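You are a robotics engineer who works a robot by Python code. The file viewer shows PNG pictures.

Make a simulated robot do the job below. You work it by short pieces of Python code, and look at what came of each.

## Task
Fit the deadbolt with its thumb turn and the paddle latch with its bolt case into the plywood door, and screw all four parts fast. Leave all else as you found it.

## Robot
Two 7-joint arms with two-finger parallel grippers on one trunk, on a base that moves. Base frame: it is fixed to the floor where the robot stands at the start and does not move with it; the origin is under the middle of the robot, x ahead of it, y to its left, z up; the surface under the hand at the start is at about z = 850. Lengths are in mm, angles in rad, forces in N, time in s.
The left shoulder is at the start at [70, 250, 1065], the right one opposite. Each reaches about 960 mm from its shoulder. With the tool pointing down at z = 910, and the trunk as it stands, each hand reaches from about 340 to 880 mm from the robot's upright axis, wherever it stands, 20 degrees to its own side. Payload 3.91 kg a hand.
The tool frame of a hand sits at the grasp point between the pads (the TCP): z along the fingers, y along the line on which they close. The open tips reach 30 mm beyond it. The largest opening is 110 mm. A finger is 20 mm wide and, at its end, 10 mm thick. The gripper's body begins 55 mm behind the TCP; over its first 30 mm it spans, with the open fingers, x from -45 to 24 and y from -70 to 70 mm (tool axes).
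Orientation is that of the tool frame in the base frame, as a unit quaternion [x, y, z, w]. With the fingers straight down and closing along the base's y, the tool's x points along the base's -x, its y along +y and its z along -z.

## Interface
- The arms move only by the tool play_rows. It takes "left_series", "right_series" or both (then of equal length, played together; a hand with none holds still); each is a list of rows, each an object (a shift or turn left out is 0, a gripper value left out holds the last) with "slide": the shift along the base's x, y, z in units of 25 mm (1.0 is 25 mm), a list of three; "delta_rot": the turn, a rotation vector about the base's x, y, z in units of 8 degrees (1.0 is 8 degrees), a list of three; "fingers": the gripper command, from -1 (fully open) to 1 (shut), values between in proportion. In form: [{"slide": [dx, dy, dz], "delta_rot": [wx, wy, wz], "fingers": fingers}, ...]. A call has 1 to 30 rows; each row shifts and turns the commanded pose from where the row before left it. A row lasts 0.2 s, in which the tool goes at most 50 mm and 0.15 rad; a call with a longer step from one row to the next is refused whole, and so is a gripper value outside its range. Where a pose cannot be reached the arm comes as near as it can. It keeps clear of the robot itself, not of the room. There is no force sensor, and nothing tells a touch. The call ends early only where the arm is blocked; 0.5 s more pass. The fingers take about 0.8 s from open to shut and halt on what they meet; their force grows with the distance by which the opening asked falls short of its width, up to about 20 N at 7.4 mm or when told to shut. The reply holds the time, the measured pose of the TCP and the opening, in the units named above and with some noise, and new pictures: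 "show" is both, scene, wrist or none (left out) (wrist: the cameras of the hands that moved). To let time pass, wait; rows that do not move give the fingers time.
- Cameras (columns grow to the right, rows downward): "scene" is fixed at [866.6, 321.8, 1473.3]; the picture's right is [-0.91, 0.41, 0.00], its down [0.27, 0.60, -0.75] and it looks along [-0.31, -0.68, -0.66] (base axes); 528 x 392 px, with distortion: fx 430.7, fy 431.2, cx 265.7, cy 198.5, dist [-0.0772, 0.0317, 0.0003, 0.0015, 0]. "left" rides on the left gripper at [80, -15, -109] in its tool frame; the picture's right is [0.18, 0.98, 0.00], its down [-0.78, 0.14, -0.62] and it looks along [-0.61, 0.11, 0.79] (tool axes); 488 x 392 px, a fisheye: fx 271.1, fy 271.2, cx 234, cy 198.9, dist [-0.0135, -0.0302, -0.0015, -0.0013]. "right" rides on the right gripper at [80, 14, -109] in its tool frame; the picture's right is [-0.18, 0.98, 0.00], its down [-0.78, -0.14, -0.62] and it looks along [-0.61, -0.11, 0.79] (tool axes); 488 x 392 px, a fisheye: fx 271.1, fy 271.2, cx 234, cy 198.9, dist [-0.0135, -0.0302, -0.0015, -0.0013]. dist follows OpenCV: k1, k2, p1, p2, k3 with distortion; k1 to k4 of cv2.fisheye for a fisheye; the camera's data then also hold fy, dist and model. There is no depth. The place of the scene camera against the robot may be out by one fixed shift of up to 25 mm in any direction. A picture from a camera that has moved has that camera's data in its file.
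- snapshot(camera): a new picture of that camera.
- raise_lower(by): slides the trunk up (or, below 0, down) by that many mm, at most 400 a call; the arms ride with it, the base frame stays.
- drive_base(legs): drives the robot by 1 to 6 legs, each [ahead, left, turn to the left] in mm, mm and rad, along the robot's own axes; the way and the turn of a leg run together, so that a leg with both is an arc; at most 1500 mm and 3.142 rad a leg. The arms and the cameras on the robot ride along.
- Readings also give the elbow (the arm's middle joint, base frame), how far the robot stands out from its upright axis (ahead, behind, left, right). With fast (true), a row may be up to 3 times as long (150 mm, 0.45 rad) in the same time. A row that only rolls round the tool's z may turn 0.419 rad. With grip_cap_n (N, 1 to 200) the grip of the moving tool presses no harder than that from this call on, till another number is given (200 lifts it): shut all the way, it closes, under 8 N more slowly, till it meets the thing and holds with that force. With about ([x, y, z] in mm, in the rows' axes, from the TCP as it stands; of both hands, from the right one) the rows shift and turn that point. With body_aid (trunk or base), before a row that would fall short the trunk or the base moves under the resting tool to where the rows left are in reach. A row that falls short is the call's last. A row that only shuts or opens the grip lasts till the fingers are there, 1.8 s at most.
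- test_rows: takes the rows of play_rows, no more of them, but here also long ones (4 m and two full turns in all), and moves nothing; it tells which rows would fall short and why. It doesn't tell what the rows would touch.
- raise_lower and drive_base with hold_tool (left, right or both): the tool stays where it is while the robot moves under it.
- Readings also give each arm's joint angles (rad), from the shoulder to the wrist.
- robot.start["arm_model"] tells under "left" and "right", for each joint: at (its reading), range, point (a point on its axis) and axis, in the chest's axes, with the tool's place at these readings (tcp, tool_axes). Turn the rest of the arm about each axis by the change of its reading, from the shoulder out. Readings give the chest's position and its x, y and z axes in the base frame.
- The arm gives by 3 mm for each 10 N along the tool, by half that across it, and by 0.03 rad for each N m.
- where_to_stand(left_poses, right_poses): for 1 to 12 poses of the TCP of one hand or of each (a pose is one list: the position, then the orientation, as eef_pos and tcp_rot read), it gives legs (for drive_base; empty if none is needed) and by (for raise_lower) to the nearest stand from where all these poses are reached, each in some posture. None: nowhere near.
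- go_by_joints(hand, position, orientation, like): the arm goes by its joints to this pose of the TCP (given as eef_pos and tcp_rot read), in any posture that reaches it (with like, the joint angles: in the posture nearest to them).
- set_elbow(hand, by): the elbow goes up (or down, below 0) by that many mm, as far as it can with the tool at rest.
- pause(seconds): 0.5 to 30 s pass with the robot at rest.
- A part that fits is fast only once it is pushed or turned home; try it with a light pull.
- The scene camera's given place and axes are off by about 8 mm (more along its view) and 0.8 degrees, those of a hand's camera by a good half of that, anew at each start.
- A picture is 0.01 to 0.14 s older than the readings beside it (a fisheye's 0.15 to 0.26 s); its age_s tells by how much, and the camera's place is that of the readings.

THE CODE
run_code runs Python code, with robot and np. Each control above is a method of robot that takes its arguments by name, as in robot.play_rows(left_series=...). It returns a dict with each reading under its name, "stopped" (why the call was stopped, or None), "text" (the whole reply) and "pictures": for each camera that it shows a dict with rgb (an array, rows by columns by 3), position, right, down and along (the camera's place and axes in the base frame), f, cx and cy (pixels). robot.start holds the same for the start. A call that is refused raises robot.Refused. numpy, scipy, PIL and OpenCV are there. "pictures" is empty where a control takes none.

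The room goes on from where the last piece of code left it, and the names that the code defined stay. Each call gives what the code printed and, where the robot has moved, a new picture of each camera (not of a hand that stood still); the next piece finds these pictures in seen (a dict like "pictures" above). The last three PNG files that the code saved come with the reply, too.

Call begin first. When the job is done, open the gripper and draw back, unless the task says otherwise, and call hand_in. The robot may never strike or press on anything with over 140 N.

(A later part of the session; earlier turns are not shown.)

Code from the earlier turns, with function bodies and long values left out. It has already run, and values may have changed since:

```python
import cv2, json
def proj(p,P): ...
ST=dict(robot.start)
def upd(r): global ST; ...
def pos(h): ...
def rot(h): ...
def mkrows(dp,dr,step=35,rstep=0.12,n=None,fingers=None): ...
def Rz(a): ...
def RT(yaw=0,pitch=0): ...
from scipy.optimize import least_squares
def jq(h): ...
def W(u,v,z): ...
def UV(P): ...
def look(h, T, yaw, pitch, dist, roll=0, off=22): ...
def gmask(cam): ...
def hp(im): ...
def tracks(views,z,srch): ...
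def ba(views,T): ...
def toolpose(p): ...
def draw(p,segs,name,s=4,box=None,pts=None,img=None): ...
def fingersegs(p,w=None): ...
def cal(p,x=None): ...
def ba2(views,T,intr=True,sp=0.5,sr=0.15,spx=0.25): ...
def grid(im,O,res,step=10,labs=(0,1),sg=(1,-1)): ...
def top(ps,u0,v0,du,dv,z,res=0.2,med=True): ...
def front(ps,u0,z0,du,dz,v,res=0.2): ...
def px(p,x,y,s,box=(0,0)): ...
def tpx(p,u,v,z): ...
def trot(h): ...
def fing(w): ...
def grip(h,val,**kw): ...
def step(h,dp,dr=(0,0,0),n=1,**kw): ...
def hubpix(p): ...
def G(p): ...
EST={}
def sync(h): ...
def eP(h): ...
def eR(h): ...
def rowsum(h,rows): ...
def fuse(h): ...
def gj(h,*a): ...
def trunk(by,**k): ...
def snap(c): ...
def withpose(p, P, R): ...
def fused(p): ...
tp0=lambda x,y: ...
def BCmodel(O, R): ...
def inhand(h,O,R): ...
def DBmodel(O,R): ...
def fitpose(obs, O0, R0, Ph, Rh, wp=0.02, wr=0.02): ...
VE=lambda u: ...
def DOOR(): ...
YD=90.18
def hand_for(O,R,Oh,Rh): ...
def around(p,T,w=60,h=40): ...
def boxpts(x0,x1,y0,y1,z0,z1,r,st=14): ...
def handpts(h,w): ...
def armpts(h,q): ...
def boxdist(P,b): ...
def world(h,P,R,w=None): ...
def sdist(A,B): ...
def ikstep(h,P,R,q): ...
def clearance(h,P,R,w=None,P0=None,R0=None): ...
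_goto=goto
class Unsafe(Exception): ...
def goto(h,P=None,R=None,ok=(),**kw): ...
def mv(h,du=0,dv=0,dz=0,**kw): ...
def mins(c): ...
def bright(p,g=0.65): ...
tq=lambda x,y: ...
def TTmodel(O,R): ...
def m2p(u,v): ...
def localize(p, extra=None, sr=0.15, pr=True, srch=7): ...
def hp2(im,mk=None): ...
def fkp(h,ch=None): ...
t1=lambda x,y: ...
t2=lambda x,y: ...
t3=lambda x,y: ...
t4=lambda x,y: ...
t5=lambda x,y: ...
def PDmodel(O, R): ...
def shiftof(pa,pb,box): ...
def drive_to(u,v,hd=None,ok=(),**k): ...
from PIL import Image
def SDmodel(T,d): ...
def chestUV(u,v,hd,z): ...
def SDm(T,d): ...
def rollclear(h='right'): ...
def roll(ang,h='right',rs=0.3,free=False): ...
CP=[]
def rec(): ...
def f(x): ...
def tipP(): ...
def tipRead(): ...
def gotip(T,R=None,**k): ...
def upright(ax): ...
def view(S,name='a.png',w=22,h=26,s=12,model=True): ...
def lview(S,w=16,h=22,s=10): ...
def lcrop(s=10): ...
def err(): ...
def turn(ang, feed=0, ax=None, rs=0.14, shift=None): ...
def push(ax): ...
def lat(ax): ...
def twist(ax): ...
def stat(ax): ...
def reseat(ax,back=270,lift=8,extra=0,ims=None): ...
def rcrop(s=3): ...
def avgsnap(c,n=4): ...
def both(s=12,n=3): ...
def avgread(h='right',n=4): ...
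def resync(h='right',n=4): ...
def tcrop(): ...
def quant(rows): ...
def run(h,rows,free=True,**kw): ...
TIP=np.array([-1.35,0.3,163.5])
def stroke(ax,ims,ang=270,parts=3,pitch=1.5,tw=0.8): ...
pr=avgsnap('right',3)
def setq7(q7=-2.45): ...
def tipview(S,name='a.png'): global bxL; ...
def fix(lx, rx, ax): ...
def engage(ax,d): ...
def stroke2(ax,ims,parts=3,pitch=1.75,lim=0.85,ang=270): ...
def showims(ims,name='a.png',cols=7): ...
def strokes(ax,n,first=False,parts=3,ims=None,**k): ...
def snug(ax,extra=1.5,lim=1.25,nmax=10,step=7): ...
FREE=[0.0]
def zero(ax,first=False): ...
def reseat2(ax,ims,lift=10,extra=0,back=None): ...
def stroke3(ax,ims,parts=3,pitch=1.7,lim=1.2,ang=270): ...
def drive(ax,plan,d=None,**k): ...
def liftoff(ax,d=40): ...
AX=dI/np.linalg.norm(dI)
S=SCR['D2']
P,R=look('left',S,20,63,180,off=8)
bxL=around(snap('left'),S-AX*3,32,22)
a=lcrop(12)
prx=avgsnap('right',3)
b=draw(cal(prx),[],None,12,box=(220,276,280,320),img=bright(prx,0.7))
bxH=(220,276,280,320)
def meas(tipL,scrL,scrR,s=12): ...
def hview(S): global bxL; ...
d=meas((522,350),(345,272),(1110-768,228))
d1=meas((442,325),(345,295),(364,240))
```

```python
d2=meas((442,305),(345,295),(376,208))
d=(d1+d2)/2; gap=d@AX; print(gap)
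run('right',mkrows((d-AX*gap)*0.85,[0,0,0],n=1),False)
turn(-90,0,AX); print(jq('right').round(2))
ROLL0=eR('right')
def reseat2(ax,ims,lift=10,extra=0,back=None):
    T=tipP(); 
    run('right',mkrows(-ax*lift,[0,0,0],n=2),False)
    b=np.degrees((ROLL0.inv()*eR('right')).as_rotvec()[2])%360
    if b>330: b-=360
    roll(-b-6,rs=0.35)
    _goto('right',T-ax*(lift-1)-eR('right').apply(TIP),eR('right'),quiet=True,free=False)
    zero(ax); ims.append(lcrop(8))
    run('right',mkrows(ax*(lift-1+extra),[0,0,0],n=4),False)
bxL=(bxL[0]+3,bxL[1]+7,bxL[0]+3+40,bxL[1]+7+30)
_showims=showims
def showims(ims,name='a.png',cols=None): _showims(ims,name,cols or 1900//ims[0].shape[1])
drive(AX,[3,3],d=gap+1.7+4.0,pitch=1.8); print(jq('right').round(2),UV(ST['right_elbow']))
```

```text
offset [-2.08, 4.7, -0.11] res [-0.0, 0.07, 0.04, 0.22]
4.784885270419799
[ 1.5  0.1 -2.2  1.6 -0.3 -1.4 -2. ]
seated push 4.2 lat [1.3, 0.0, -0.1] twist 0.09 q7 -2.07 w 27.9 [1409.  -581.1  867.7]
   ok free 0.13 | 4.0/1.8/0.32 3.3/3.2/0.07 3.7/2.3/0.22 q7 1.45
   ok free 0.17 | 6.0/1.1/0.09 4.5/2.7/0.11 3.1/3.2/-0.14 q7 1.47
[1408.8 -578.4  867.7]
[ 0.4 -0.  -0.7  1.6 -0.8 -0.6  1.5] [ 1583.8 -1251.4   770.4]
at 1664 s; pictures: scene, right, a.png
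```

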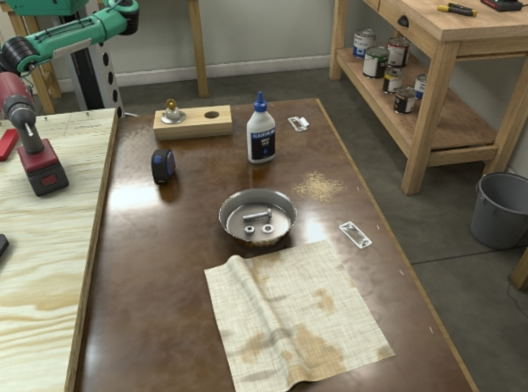

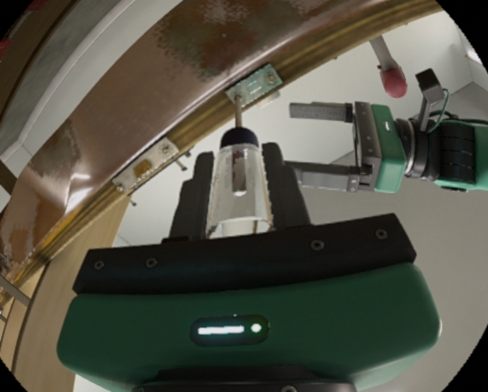

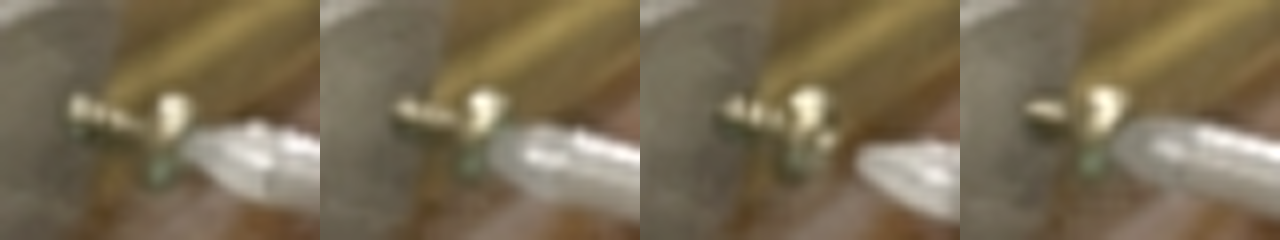

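```python
drive(AX,[3,3,6,9,12],pitch=1.7); print(jq('right').round(2),UV(ST['right_elbow']))
```

```text
ok free 0.09 | 5.6/0.8/-0.04 5.9/2.7/0.02 2.9/1.9/-0.16 q7 1.42
   odd free -0.06 | 4.2/2.8/0.20 4.8/4.6/0.32 q7 0.28
[1408.8 -576.1  867.7]
[ 0.7  0.2 -1.2  1.6 -0.7 -0.9  0.3] [ 1683.6 -1183.    837.2]
at 1694 s; pictures: scene, right, a.png
```

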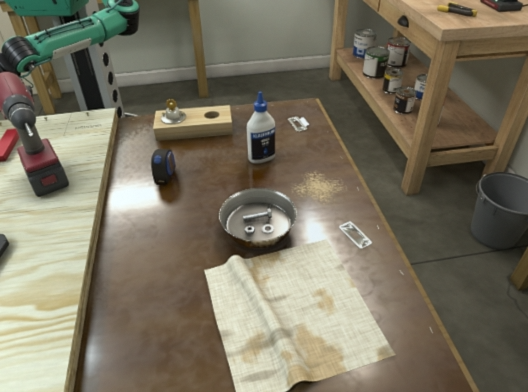

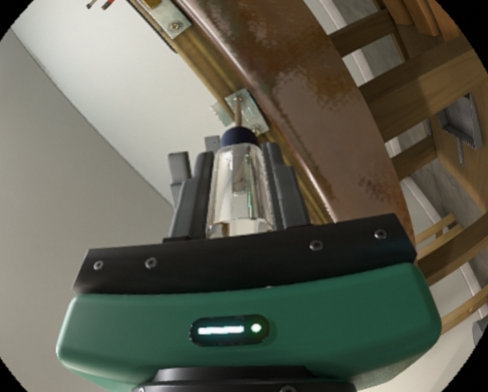

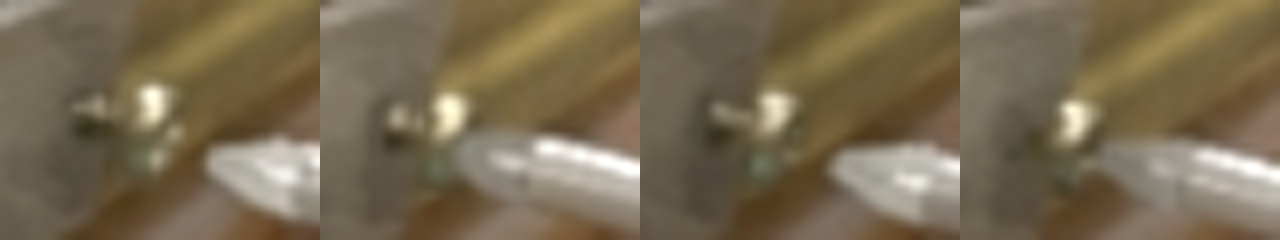

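```python
print(stat(AX))
run('right',mkrows(-AX*11,[0,0,0],n=3),False); print(stat(AX),UV(np.degrees((rot('right')*eR('right').inv()).as_rotvec())))
turn(-90,0,AX); print(stat(AX),UV(np.degrees((rot('right')*eR('right').inv()).as_rotvec())))
bxS=bxL
hview(S+AX*3)
```

```text
push 4.8 lat [2.7, 0.0, -3.5] twist 0.15 q7 0.28 w 27.9
push 0.7 lat [-0.2, -0.0, -0.9] twist 0.04 q7 0.28 w 27.9 [ 0.  -0.  -0.1]
push 0.9 lat [0.6, 0.0, -0.9] twist -0.36 q7 -0.94 w 27.9 [-0.   0.4 -0.2]
at 1698 s; pictures: scene, right, a.png
```

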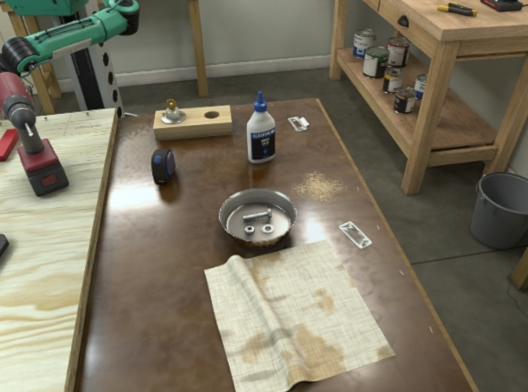

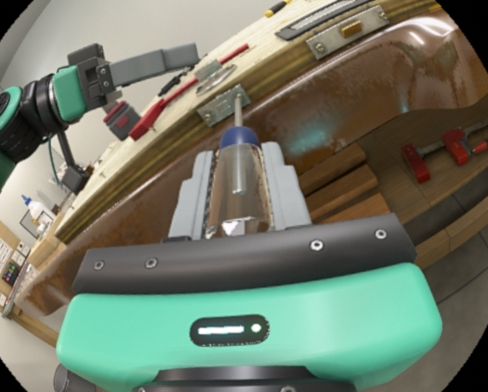

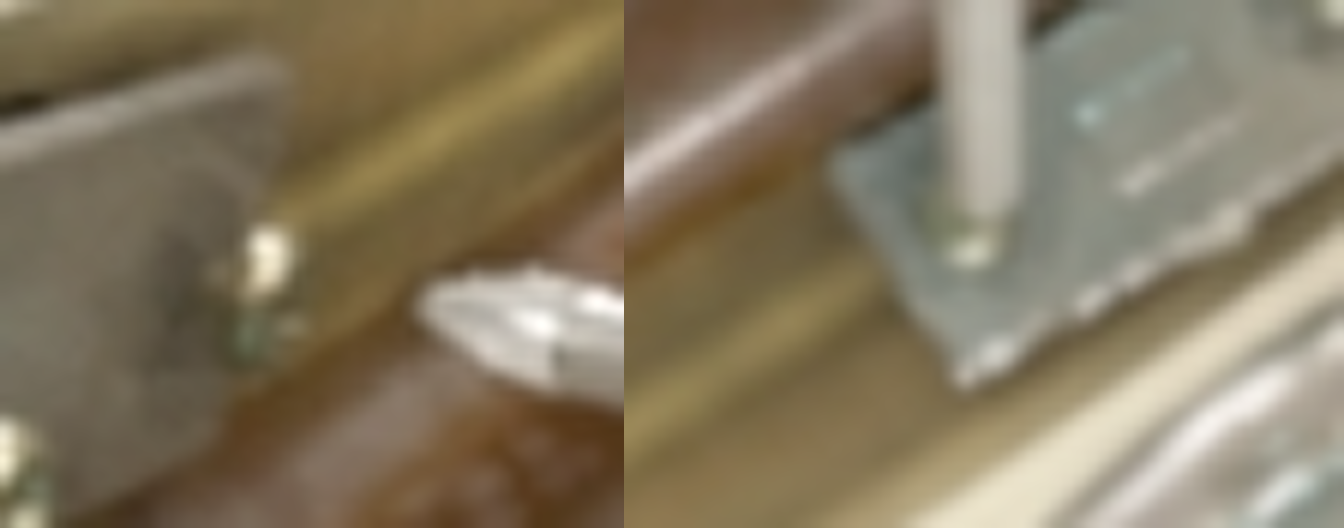

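```python
prn=avgsnap('right',3)
ims=[draw(cal(p),[],None,6,box=(205,150,295,310),img=bright(p,0.8)) for p in(CP[2][1],pr,prn)]
Image.fromarray(np.hstack(ims)).save('b.png')
run('right',mkrows(-AX*4,[0,0,0],n=1),False)
bxL=around(snap('left'),tipP()+AX*5,20,16)
CP2=[]; ims=[]
roll(-90)
for i in range(7):
    if i: roll(45)
    upd(robot.pause(seconds=0.5)); pl=snap('left'); p2=snap('right'); CP2.append((pl,p2)); ims.append(draw(cal(pl),[],None,7,box=bxL,img=bright(pl,0.85)))
    print(UV(eR('right').apply([1,0,0])),UV(pos('right')-eP('right')),UV(np.degrees((rot('right')*eR('right').inv()).as_rotvec())))
Image.fromarray(np.hstack(ims)).save('a.png')
```

```text
[-0.9 -0.   0.4] [ 0.3 -1.2 -1.3] [0.1 0.3 0.3]
[-0.3 -0.   0.9] [ 1.7 -0.1 -1. ] [ 0.2 -0.   0.1]
[0.4 0.  0.9] [ 1.3 -0.4 -2. ] [-0.1  0.1  0. ]
[0.9 0.  0.3] [ 1.2 -1.5 -1.9] [-0.2  0.4  0.1]
[ 0.9  0.  -0.4] [ 0.6 -0.3 -1.6] [0.  0.3 0.1]
[ 0.3  0.  -0.9] [ 0.6 -0.5 -0.9] [-0.3  0.1  0.1]
[-0.4 -0.  -0.9] [ 1.9 -0.4 -0.5] [-0.3  0.3  0. ]
at 1710 s; pictures: scene, right, b.png, a.png
```

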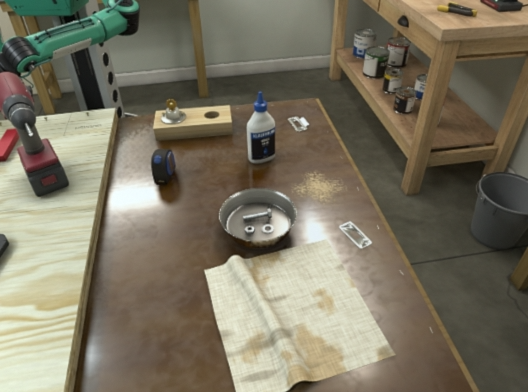

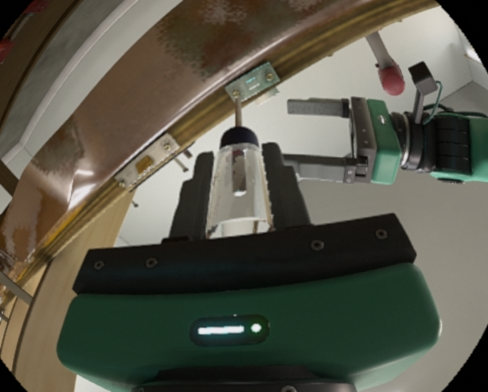

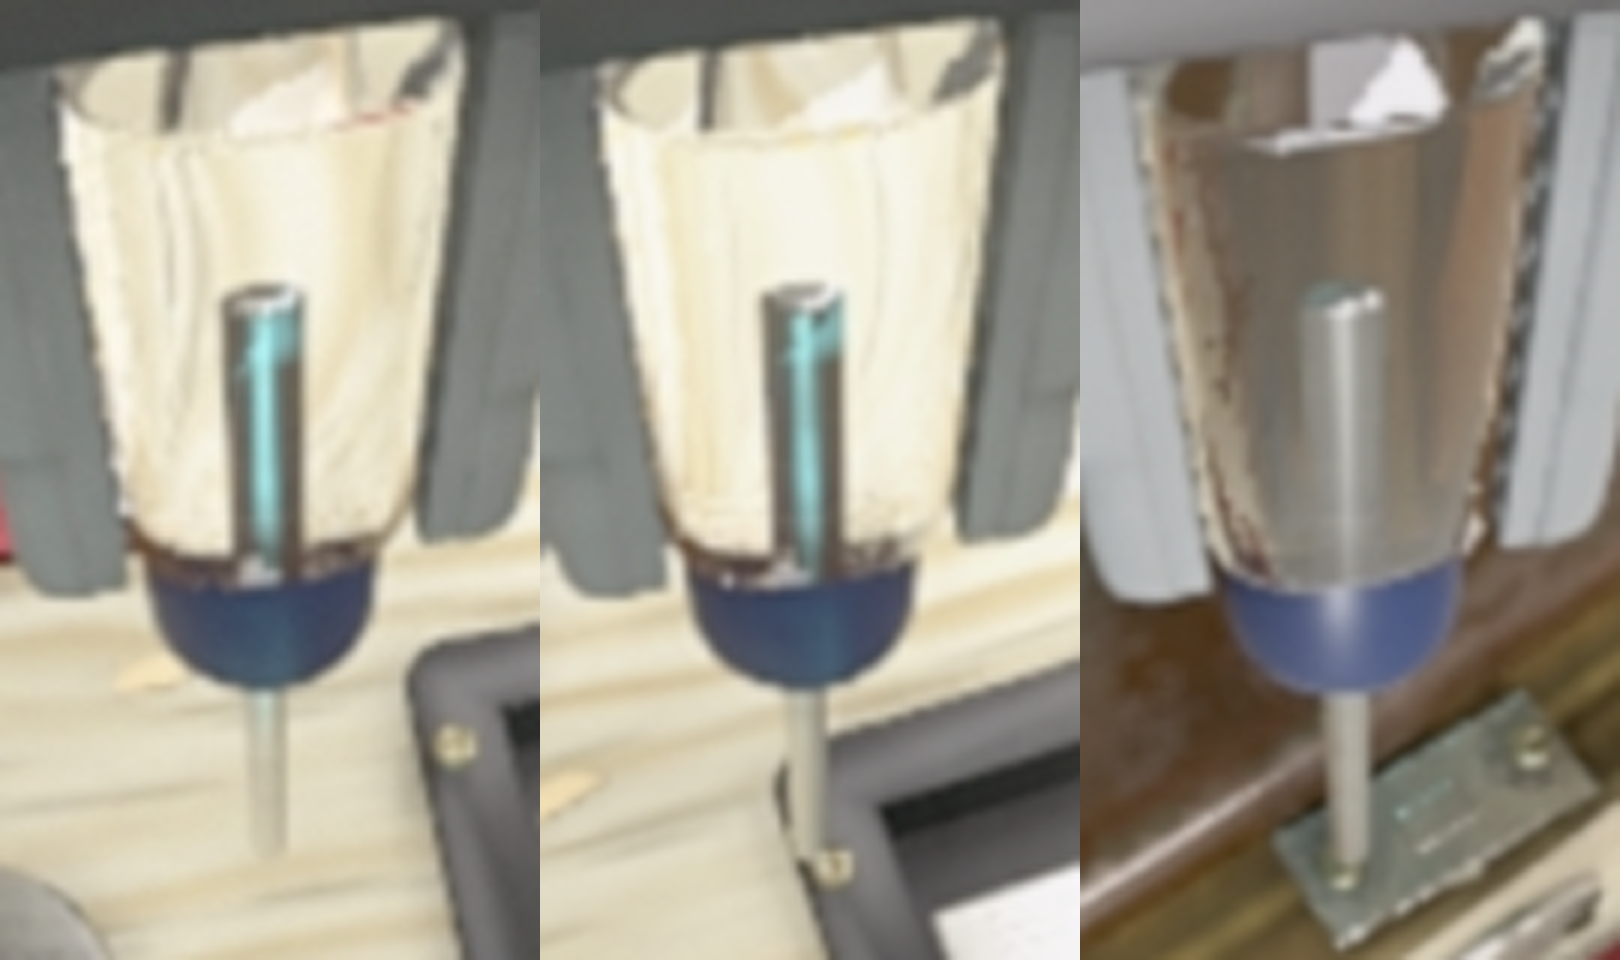

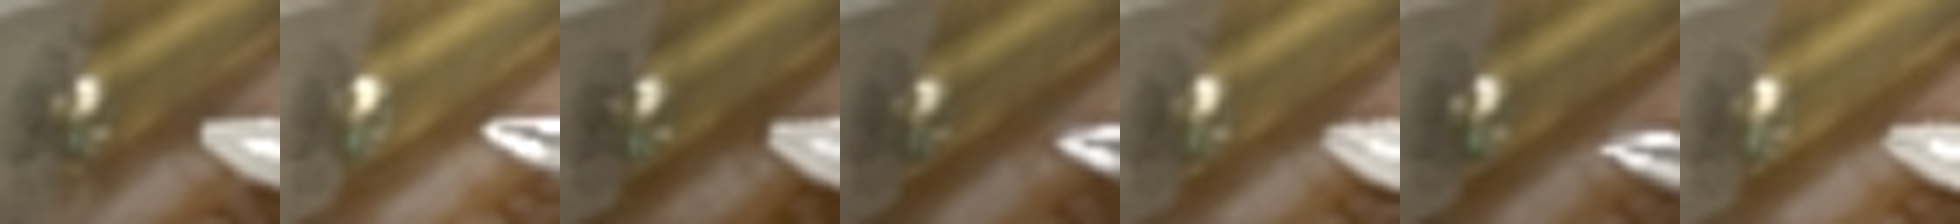

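```python
ims=[]
for pl_,p2 in CP2:
    im=draw(cal(p2),[],None,10,box=(236,283,264,311),img=bright(p2,0.7)); cv2.line(im,(142,0),(142,60),(255,0,255),1); cv2.line(im,(143,240),(143,280),(255,0,255),1); ims.append(im)
Image.fromarray(np.hstack(ims)).save('a.png')
```

```text
at 1710 s; pictures: a.png
```

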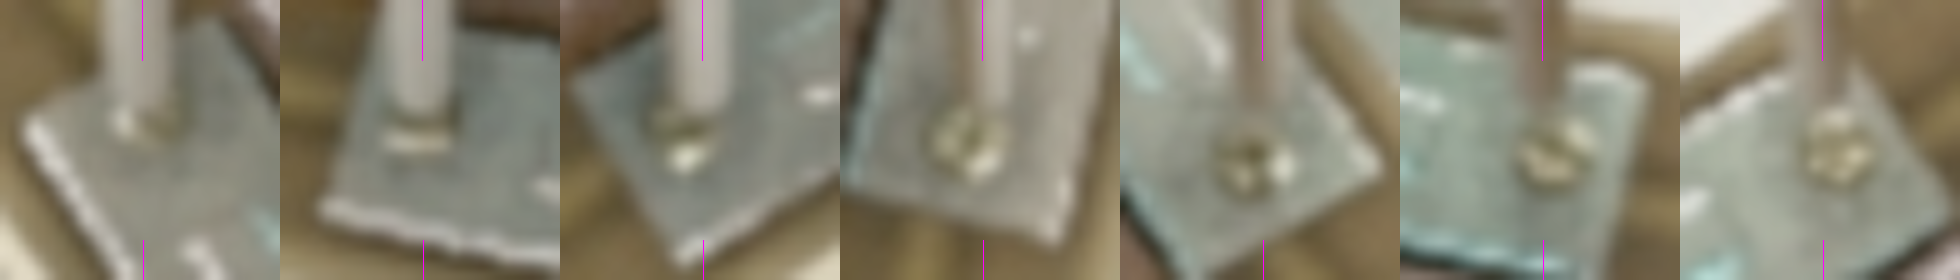

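```python
TIP=np.array([0.0,0.3,163.5])
run('right',mkrows(W(1.65,0,-1.3),[0,0,0],n=1),False)
roll(-270,rs=0.35); ROLL0=eR('right'); print(UV(tipP()))
bxL=bxS
drive(AX,[3,9,12],d=-576.4-UV(tipP())[1],pitch=1.7); print(jq('right').round(2),UV(ST['right_elbow']))
```

```text
[1411.2 -591.1  867.7]
seated push 4.6 lat [1.1, 0.0, 0.5] twist -0.20 q7 -2.12 w 27.9 [1411.1 -576.4  867.5]
   odd free -0.32 | 5.1/5.1/0.63 q7 -0.94
[1411.  -576.   867.5]
[ 1.1  0.3 -1.6  1.6 -0.6 -1.1 -0.9] [ 1727.3 -1115.    944.4]
at 1722 s; pictures: scene, right, a.png
```

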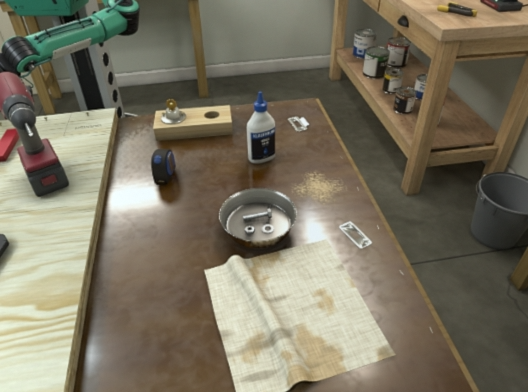

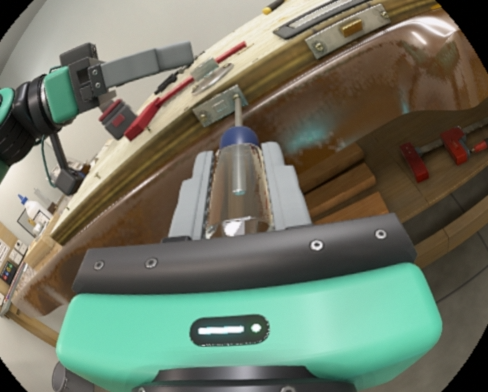

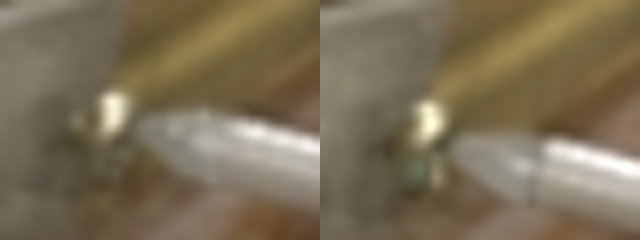

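```python
def st2(): print(stat(AX),'TCP',UV(pos('right')-eP('right')),'rot',np.round(UV(np.degrees((rot('right')*eR('right').inv()).as_rotvec())),2).tolist())
def hv():
    a=lcrop(10); prx=avgsnap('right',2); b=draw(cal(prx),[],None,10,box=(230,280,270,310),img=bright(prx,0.7)); return np.vstack([a,b])
st2(); ims=[hv()]
for i in range(3):
    run('right',mkrows(-AX*3,[0,0,0],n=1),False); st2(); ims.append(hv())
Image.fromarray(np.hstack(ims)).save('a.png')
```

```text
push 5.0 lat [1.3, 0.0, -5.0] twist 0.21 q7 -0.94 w 27.9 TCP [ 0.3 -4.9 -3.3] rot [-0.61, -0.21, -0.36]
push 1.4 lat [2.0, 0.0, -2.2] twist -0.22 q7 -0.93 w 27.9 TCP [ 1.4 -1.4 -0.9] rot [-0.46, 0.22, -0.22]
push 2.1 lat [1.2, 0.0, -0.2] twist -0.19 q7 -0.93 w 27.9 TCP [ 0.8 -2.1  0.2] rot [-0.13, 0.19, -0.12]
push 1.8 lat [1.2, 0.0, -1.2] twist -0.27 q7 -0.93 w 27.9 TCP [ 0.6 -1.8 -0.9] rot [-0.1, 0.27, -0.19]
at 1725 s; pictures: scene, right, a.png
```

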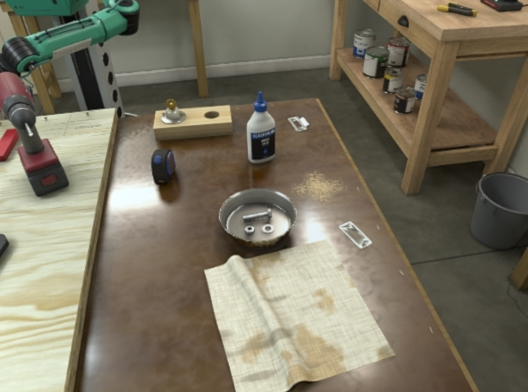

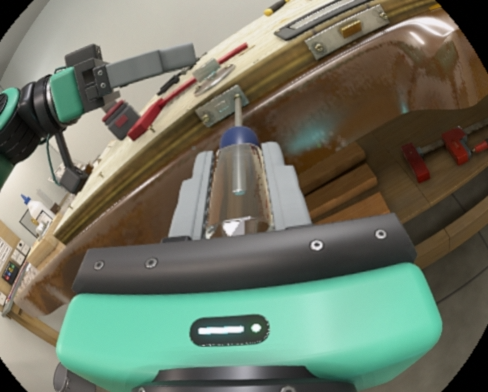

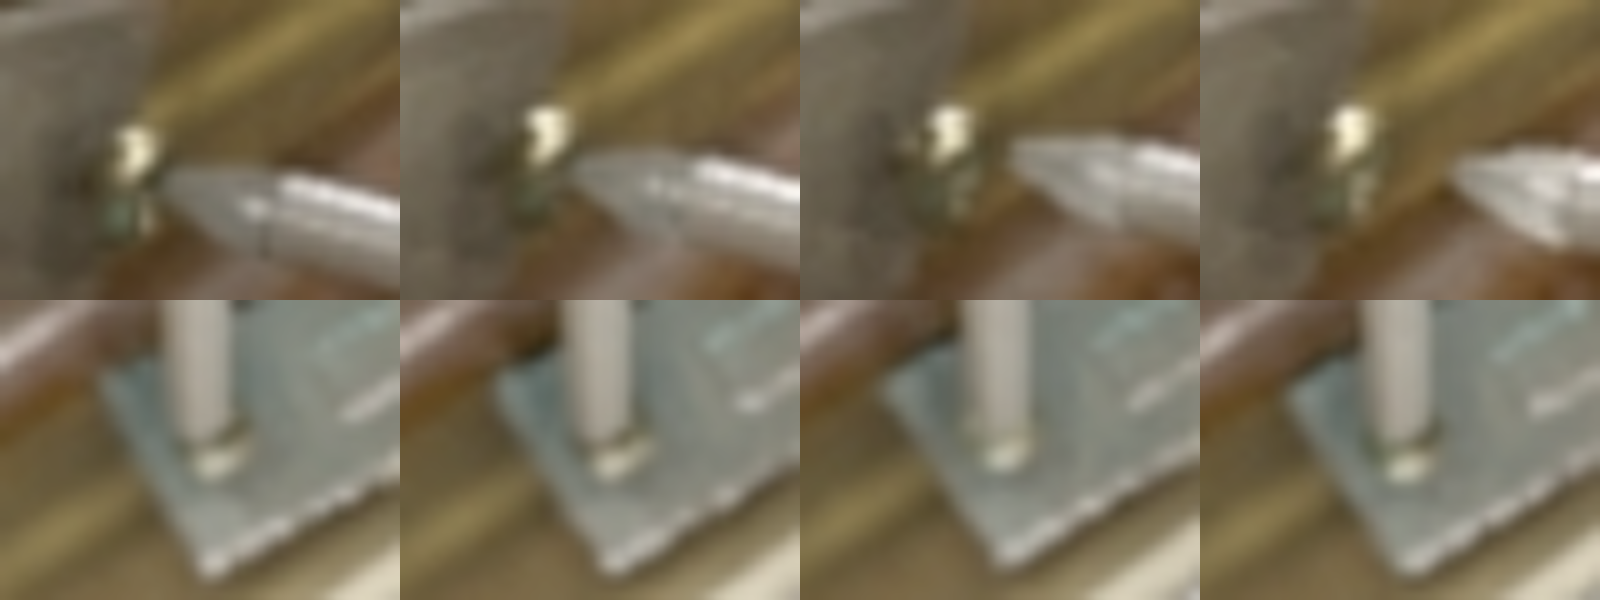

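```python
def stroke3(ax,ims,parts=3,pitch=1.7,lim=1.2,ang=270):
    out=[]; res='ok'
    for i in range(parts):
        turn(ang/parts,pitch*ang/parts/360,ax); t=twist(ax)-FREE[0]; out.append('%.1f/%.1f/%.2f'%(push(ax),np.linalg.norm(lat(ax)),t))
        if t>lim: res='tight'; break
        if np.linalg.norm(lat(ax))>6.5 or push(ax)>7.5: res='odd'; break
        if parts>=6 and i==parts//2-1: ims.append(lcrop(8))
    print('  ',res,'free %.2f |'%FREE[0],' '.join(out),'q7 %.2f'%jq('right')[6]); ims.append(lcrop(8)); return res
run('right',mkrows(W(-0.6,0,-1.0),[0,0,0],n=1),False)
roll(-90); ROLL0=eR('right'); print(UV(tipP()))
drive(AX,[6,9],d=-576.6-UV(tipP())[1],pitch=1.7); print(jq('right').round(2),UV(ST['right_elbow']))
```

```text
[1410.2 -585.   867. ]
seated push 2.7 lat [1.4, 0.0, -0.5] twist -0.28 q7 -2.12 w 27.9 [1410.1 -576.6  866.8]
   ok free -0.25 | 2.0/0.7/-0.02 2.3/0.8/0.16 3.0/2.0/-0.05 3.2/2.2/-0.04 3.4/2.3/0.16 3.6/2.3/0.12 q7 1.39
   ok free -0.30 | 3.5/1.3/0.21 3.5/1.7/0.12 3.1/1.3/0.12 3.2/1.7/0.15 3.3/2.0/0.49 4.4/3.4/0.71 4.4/1.7/0.44 2.8/2.0/0.61 2.7/2.2/0.34 q7 1.39
[1409.8 -574.1  867.1]
[ 0.4 -0.1 -0.7  1.5 -0.8 -0.6  1.4] [ 1560.8 -1257.8   769.2]
at 1762 s; pictures: scene, right, a.png
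```

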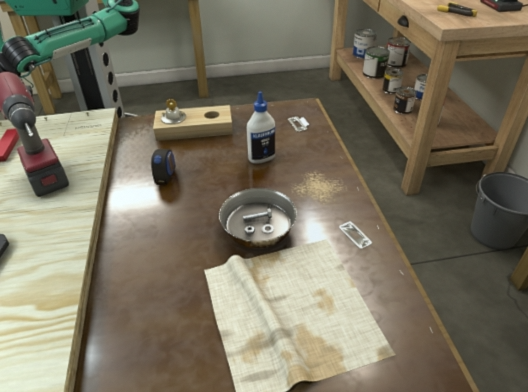

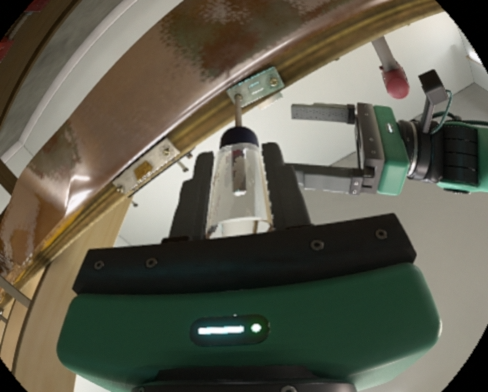

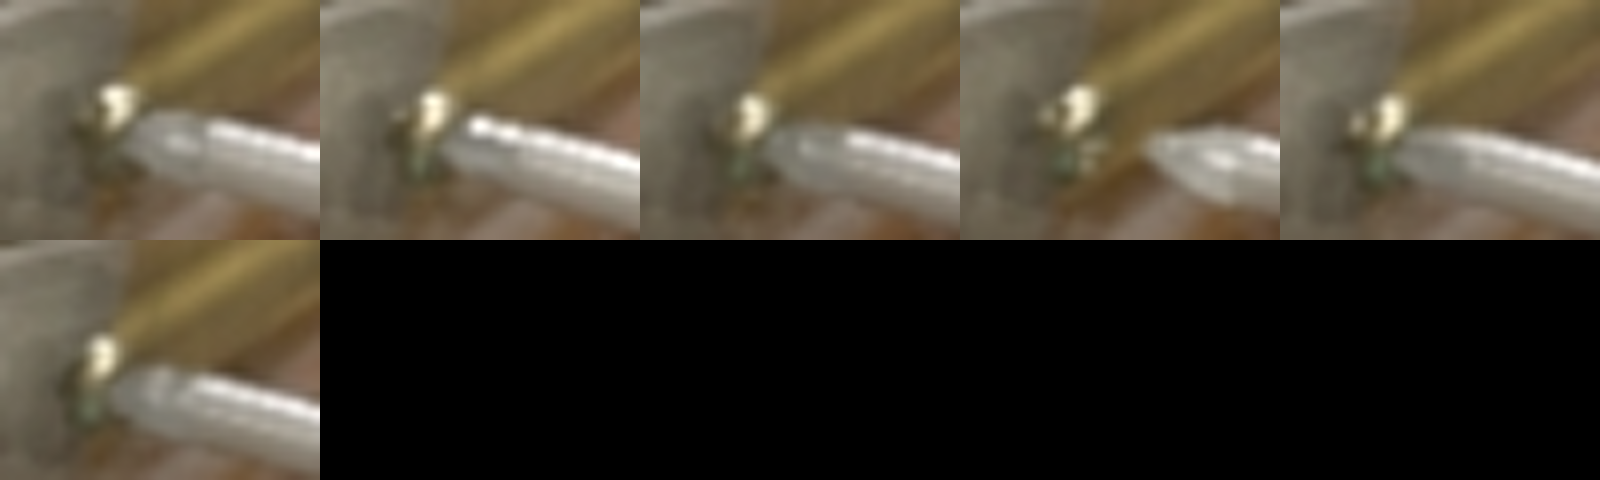

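```python
P0=[1.5]
def zero(ax,first=False):
    fr=[];pp=[]
    for i in range(2): turn(3,0,ax); fr.append(twist(ax)); pp.append(push(ax))
    FREE[0]=np.mean(fr) if first else 0.65*np.mean(fr)+0.35*(FREE[0]-0.1)
    P0[0]=np.mean(pp) if first else 0.5*np.mean(pp)+0.5*P0[0]
def stroke3(ax,ims,parts=3,pitch=1.7,lim=1.2,ang=270,want=3.8):
    out=[]; res='ok'
    for i in range(parts):
        c=np.clip((want-(push(ax)-P0[0]))*min(0.5,1.5/parts+0.1),-0.7,0.7)
        turn(ang/parts,pitch*ang/parts/360+c,ax); t=twist(ax)-FREE[0]; out.append('%.1f/%.1f/%.2f'%(push(ax)-P0[0],np.linalg.norm(lat(ax)),t))
        if t>lim: res='tight'; break
        if np.linalg.norm(lat(ax))>6.5 or push(ax)-P0[0]>7: res='odd'; break
    print('  ',res,'free %.2f %.1f|'%(FREE[0],P0[0]),' '.join(out),'q7 %.2f'%jq('right')[6]); ims.append(lcrop(8)); return res
turn(0.01,1.2,AX)
drive(AX,[9,12,12],pitch=1.5); print(jq('right').round(2),UV(ST['right_elbow']))
```

```text
ok free -0.36 0.9| 3.4/1.6/0.32 4.6/2.6/0.57 3.7/2.5/0.61 3.7/2.7/0.76 3.9/3.2/0.66 4.2/2.7/0.56 4.1/2.5/0.44 4.1/2.8/0.77 2.4/3.1/0.64 q7 1.33
   tight free -0.48 0.6| 6.6/1.3/0.57 5.5/2.9/0.64 5.1/3.2/0.66 4.9/3.6/0.86 5.0/3.5/0.94 3.3/1.6/1.33 q7 -0.35
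[1409.7 -573.6  866.7]
[ 0.8  0.2 -1.3  1.6 -0.7 -1.  -0.3] [ 1706.6 -1153.2   876.9]
at 1797 s; pictures: scene, right, a.png
```

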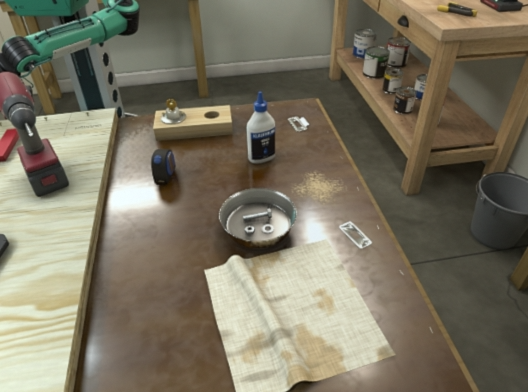

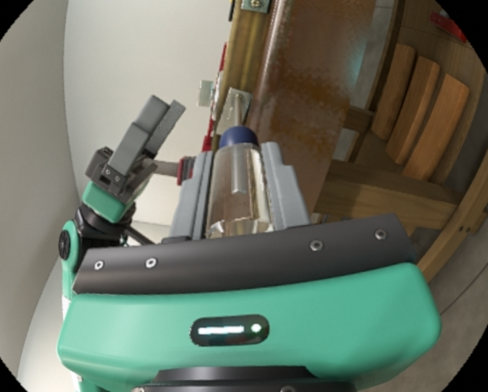

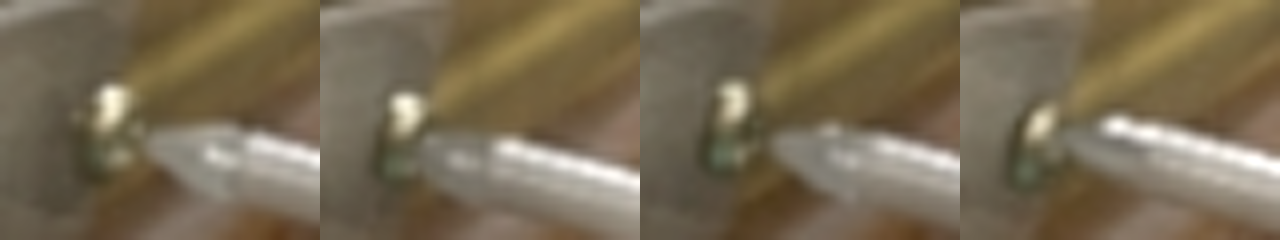

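```python
def snug(ax,want=5.5,lim=1.3,nmax=12,step=7,shift=None):
    T=tipP()+(0 if shift is None else shift); ims=[]
    turn(-3,0,ax); run('right',mkrows(-ax*11,[0,0,0],n=2),False)
    b=np.degrees((ROLL0.inv()*eR('right')).as_rotvec()[2])%360
    roll(-(90 if b>80 else 0)-3,rs=0.35)
    _goto('right',T-ax*10-eR('right').apply(TIP),eR('right'),quiet=True,free=False)
    zero(ax,True); ims.append(lcrop(8))
    run('right',mkrows(ax*10,[0,0,0],n=5),False); c=np.clip(want-(push(ax)-P0[0]),-2,2)
    run('right',mkrows(ax*c,[0,0,0],n=1),False); print('free %.2f %.1f'%(FREE[0],P0[0]),stat(ax)); ims.append(lcrop(8)); out=[]; mx=0
    for i in range(nmax):
        turn(step,0,ax); t=twist(ax)-FREE[0]; out.append('%.1f/%.2f'%(push(ax)-P0[0],t)); mx=max(mx,t)
        if t>lim or t<mx-0.6: break
    print(' '.join(out)); ims.append(lcrop(8))
    turn(-3,0,ax); run('right',mkrows(-ax*14,[0,0,0],n=4),False); ims.append(lcrop(8)); print(stat(ax))
    showims(ims); return mx
snug(AX,shift=W(-0.3,0,-0.6))
```

```text
free -0.40 1.1 push 6.6 lat [-1.6, -0.0, -1.2] twist -0.48 q7 -1.56 w 27.9
5.4/0.19 5.6/0.26 5.2/0.54 5.2/0.81 5.2/1.05 6.0/1.09 5.6/0.87 5.1/1.19 5.4/1.27 5.5/1.28 5.5/1.21 5.1/1.18
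push 1.3 lat [1.1, 0.0, -0.9] twist -0.58 q7 -0.46 w 27.9
at 1814 s; pictures: scene, right, a.png
```

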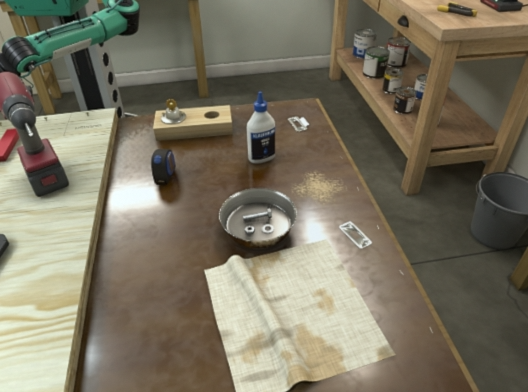

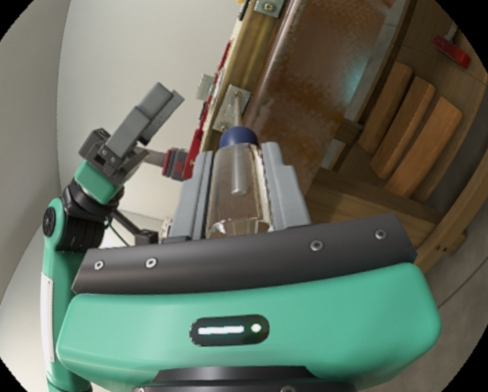

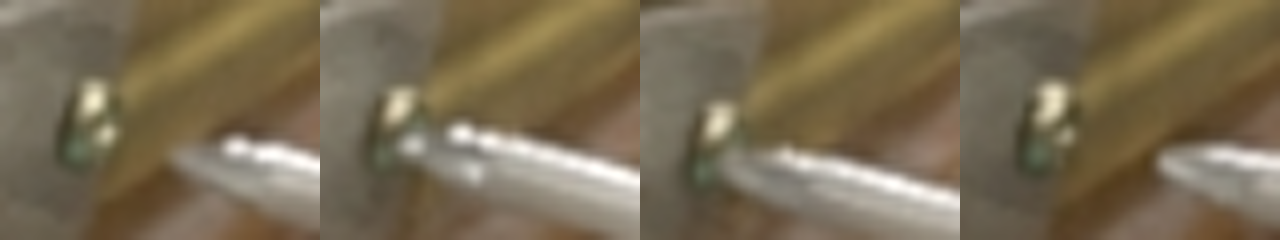

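```python
print(UV(tipP()))
def backoff(ax,d=15):
    run('right',mkrows(-ax*d,[0,0,0],step=10),False); EST['right']['R']=rot('right'); EST['right']['vr']=0.02; EST['right']['v']=0.5; fuse('right')
backoff(AX,18)
S=W(1368.3,-586,866.5)
goto('left',eP('left')+W(-41.5,0,0),eR('left'),step=15)
Rtop=RT(YD,90)*Rz(-160)
dz=np.degrees((eR('right').inv()*Rtop).as_rotvec()[2]); print(dz,UV(Rtop.apply([1,0,0])),UV(eR('right').apply([1,0,0])))
gotip(S-AX*22,Rtop,step=15,ok=('table','door'))
gotip(S-AX*11,Rtop,step=6,ok=('table','door')); print(jq('right').round(2),stat(AX),rollclear())
hview(S-AX*3)
```

```text
[1409.5 -585.3  865.4]
left est [1329.3 -583.8  947.2] read-est [1.1 1.3 0.9] rot 0.05 w 109.9
-42.77445819552471 [0.3 0.  0.9] [0.9 0.  0.5]
right est [1368.3 -771.2  865.6] read-est [-0.2  0.2 -0.7] rot 0.06 w 27.9
right est [1368.8 -760.3  866.9] read-est [0.4 0.2 0.5] rot 0.16 w 27.9
[ 1.   0.2 -1.6  1.6 -0.6 -1.2 -1.1] push -0.2 lat [0.5, 0.0, 0.4] twist 0.16 q7 -1.09 w 27.9 {'hands': 55, 'table': 16, 'door': 23, 'thumb': 53}
at 1819 s; pictures: scene, right, left, a.png
```

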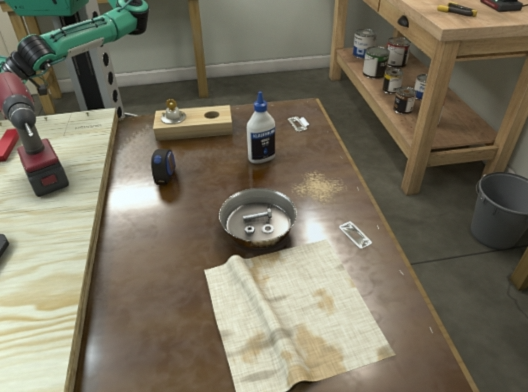

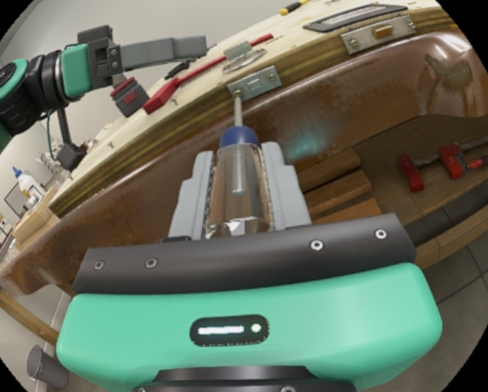

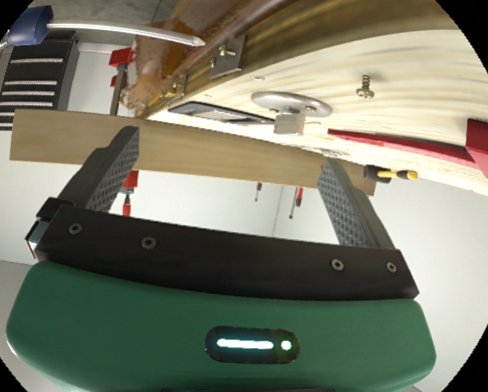

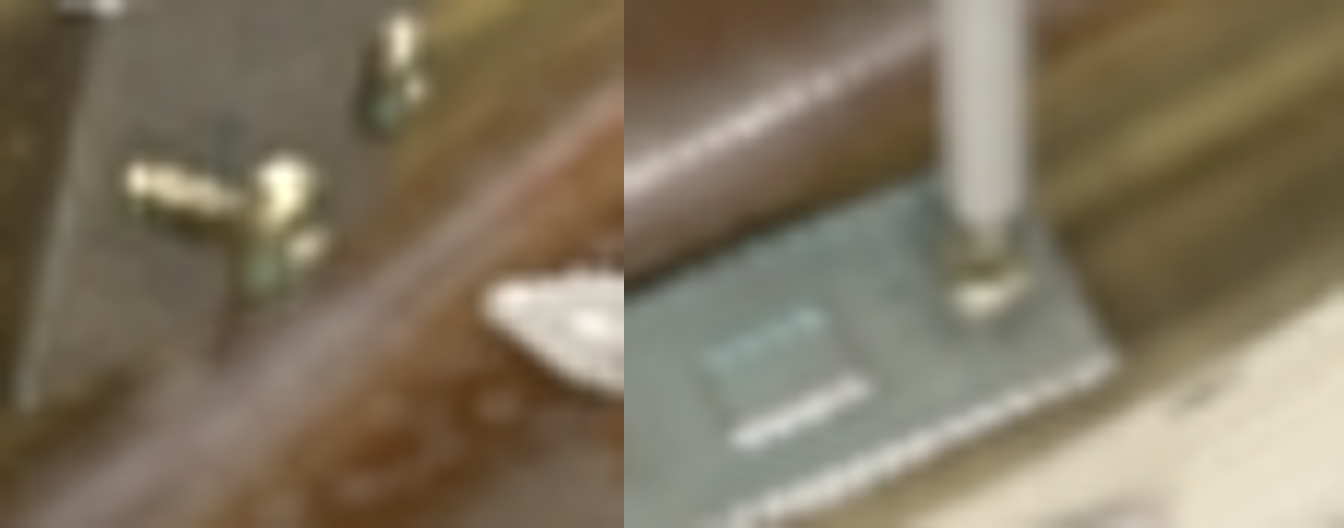

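```python
def rolltest(n=4,step=90,pre=-90):
    global CP2,bxL
    bxL=around(snap('left'),tipP()+AX*5,20,16); CP2=[]; a=[];b=[]
    roll(pre)
    for i in range(n):
        if i: roll(step)
        upd(robot.pause(seconds=0.5)); pl=avgsnap('left',2); p2=avgsnap('right',2); CP2.append((pl,p2,eP('right'),eR('right'))); a.append(draw(cal(pl),[],None,10,box=bxL,img=bright(pl,0.85)))
        b.append(draw(cal(p2),[],None,10,box=(230,283,270,313),img=bright(p2,0.7)))
        print(UV(eR('right').apply([1,0,0])),UV(pos('right')-eP('right')),jq('right')[6])
    Image.fromarray(np.vstack([np.hstack(a),np.hstack(b)])).save('a.png')
rolltest()
```

```text
[-0.9 -0.   0.3] [-0.1 -1.5 -1.4] -2.29
[0.3 0.  0.9] [-0.3 -1.1 -1.1] -1.087
[ 0.9  0.  -0.3] [-0.3 -1.  -0.3] 0.143
[-0.3 -0.  -0.9] [-1.  -1.6 -0.4] 1.3
at 1827 s; pictures: scene, right, a.png
```

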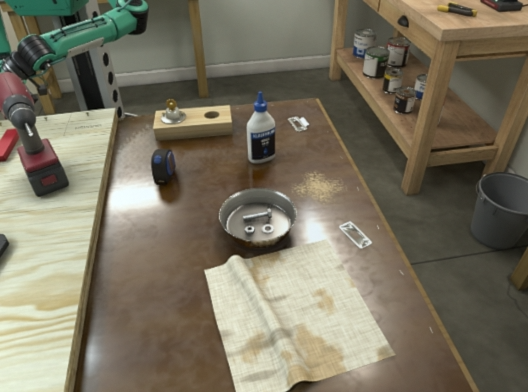

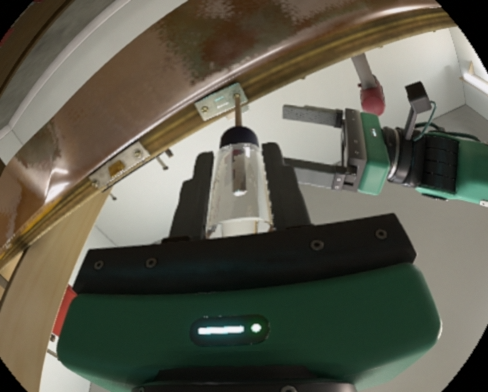

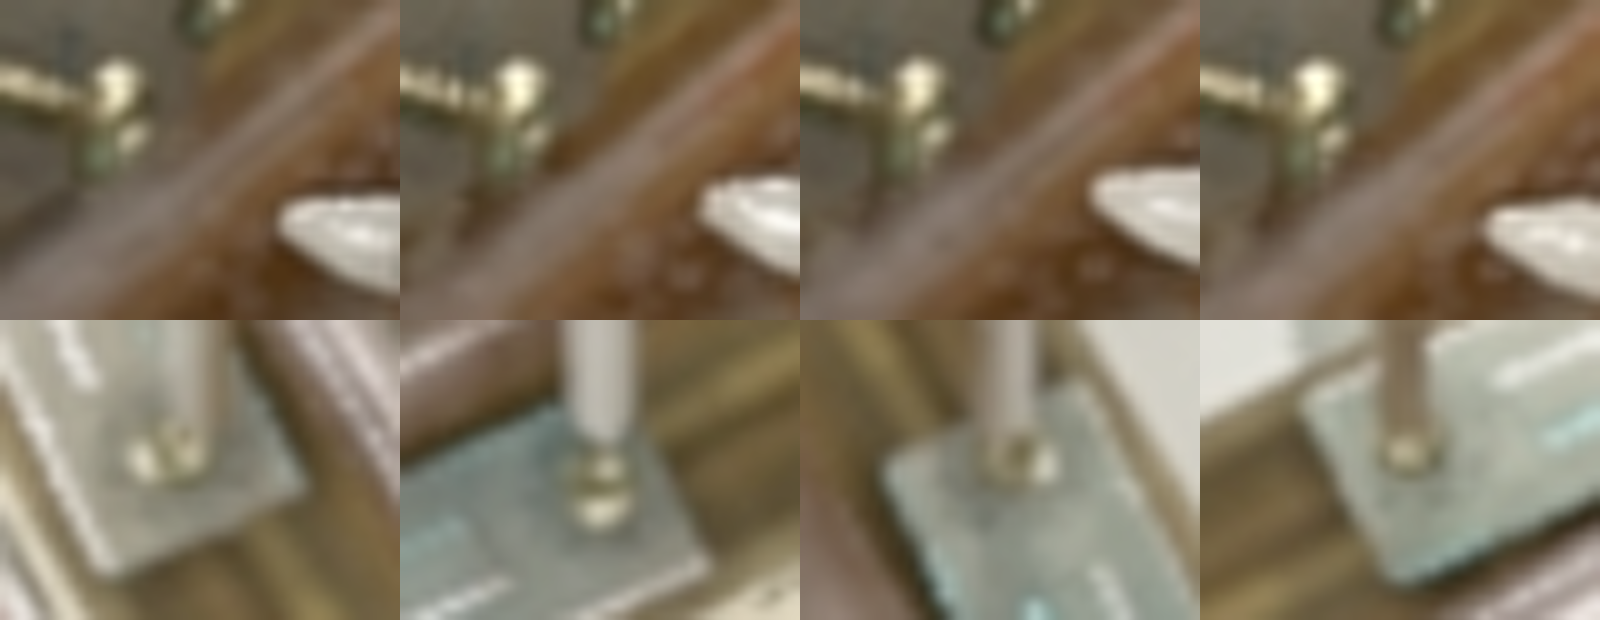

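```python
TIP=np.array([1.0,0.1,163.5])
roll(-270,rs=0.35); ROLL0=eR('right')
run('right',mkrows(W(0.8,0,2.2)-eR('right').apply([1.0,0.1,0])+AX*5,[0,0,0],n=2),False)
bxL=(bxL[0]-8,bxL[1]-3,bxL[0]-8+40,bxL[1]-3+30)
im0=hv(); Image.fromarray(im0).save('b.png')
drive(AX,[3,3,3,3],d=10.9,pitch=1.75); print(jq('right').round(2),UV(ST['right_elbow']))
```

```text
seated push 4.2 lat [-0.7, -0.0, 0.1] twist -0.02 q7 -2.28 w 27.9 [1369.1 -580.9  868.8]
   ok free 0.02 2.0| 2.0/1.2/0.26 3.4/1.8/0.37 3.5/2.0/0.01 q7 1.29
   ok free -0.07 0.8| 3.2/0.5/0.10 2.7/1.6/0.04 2.6/1.5/-0.05 q7 1.29
   ok free -0.22 1.1| 4.4/0.6/0.28 5.1/1.7/0.52 2.3/0.8/0.08 q7 1.31
   ok free -0.11 1.7| 4.1/0.3/0.18 2.1/0.3/0.10 3.2/0.2/-0.14 q7 1.29
[1369.1 -574.6  868.8]
[ 0.4 -0.1 -0.7  1.5 -0.9 -0.6  1.3] [ 1533.7 -1255.6   774.1]
at 1894 s; pictures: scene, right, b.png, a.png
```

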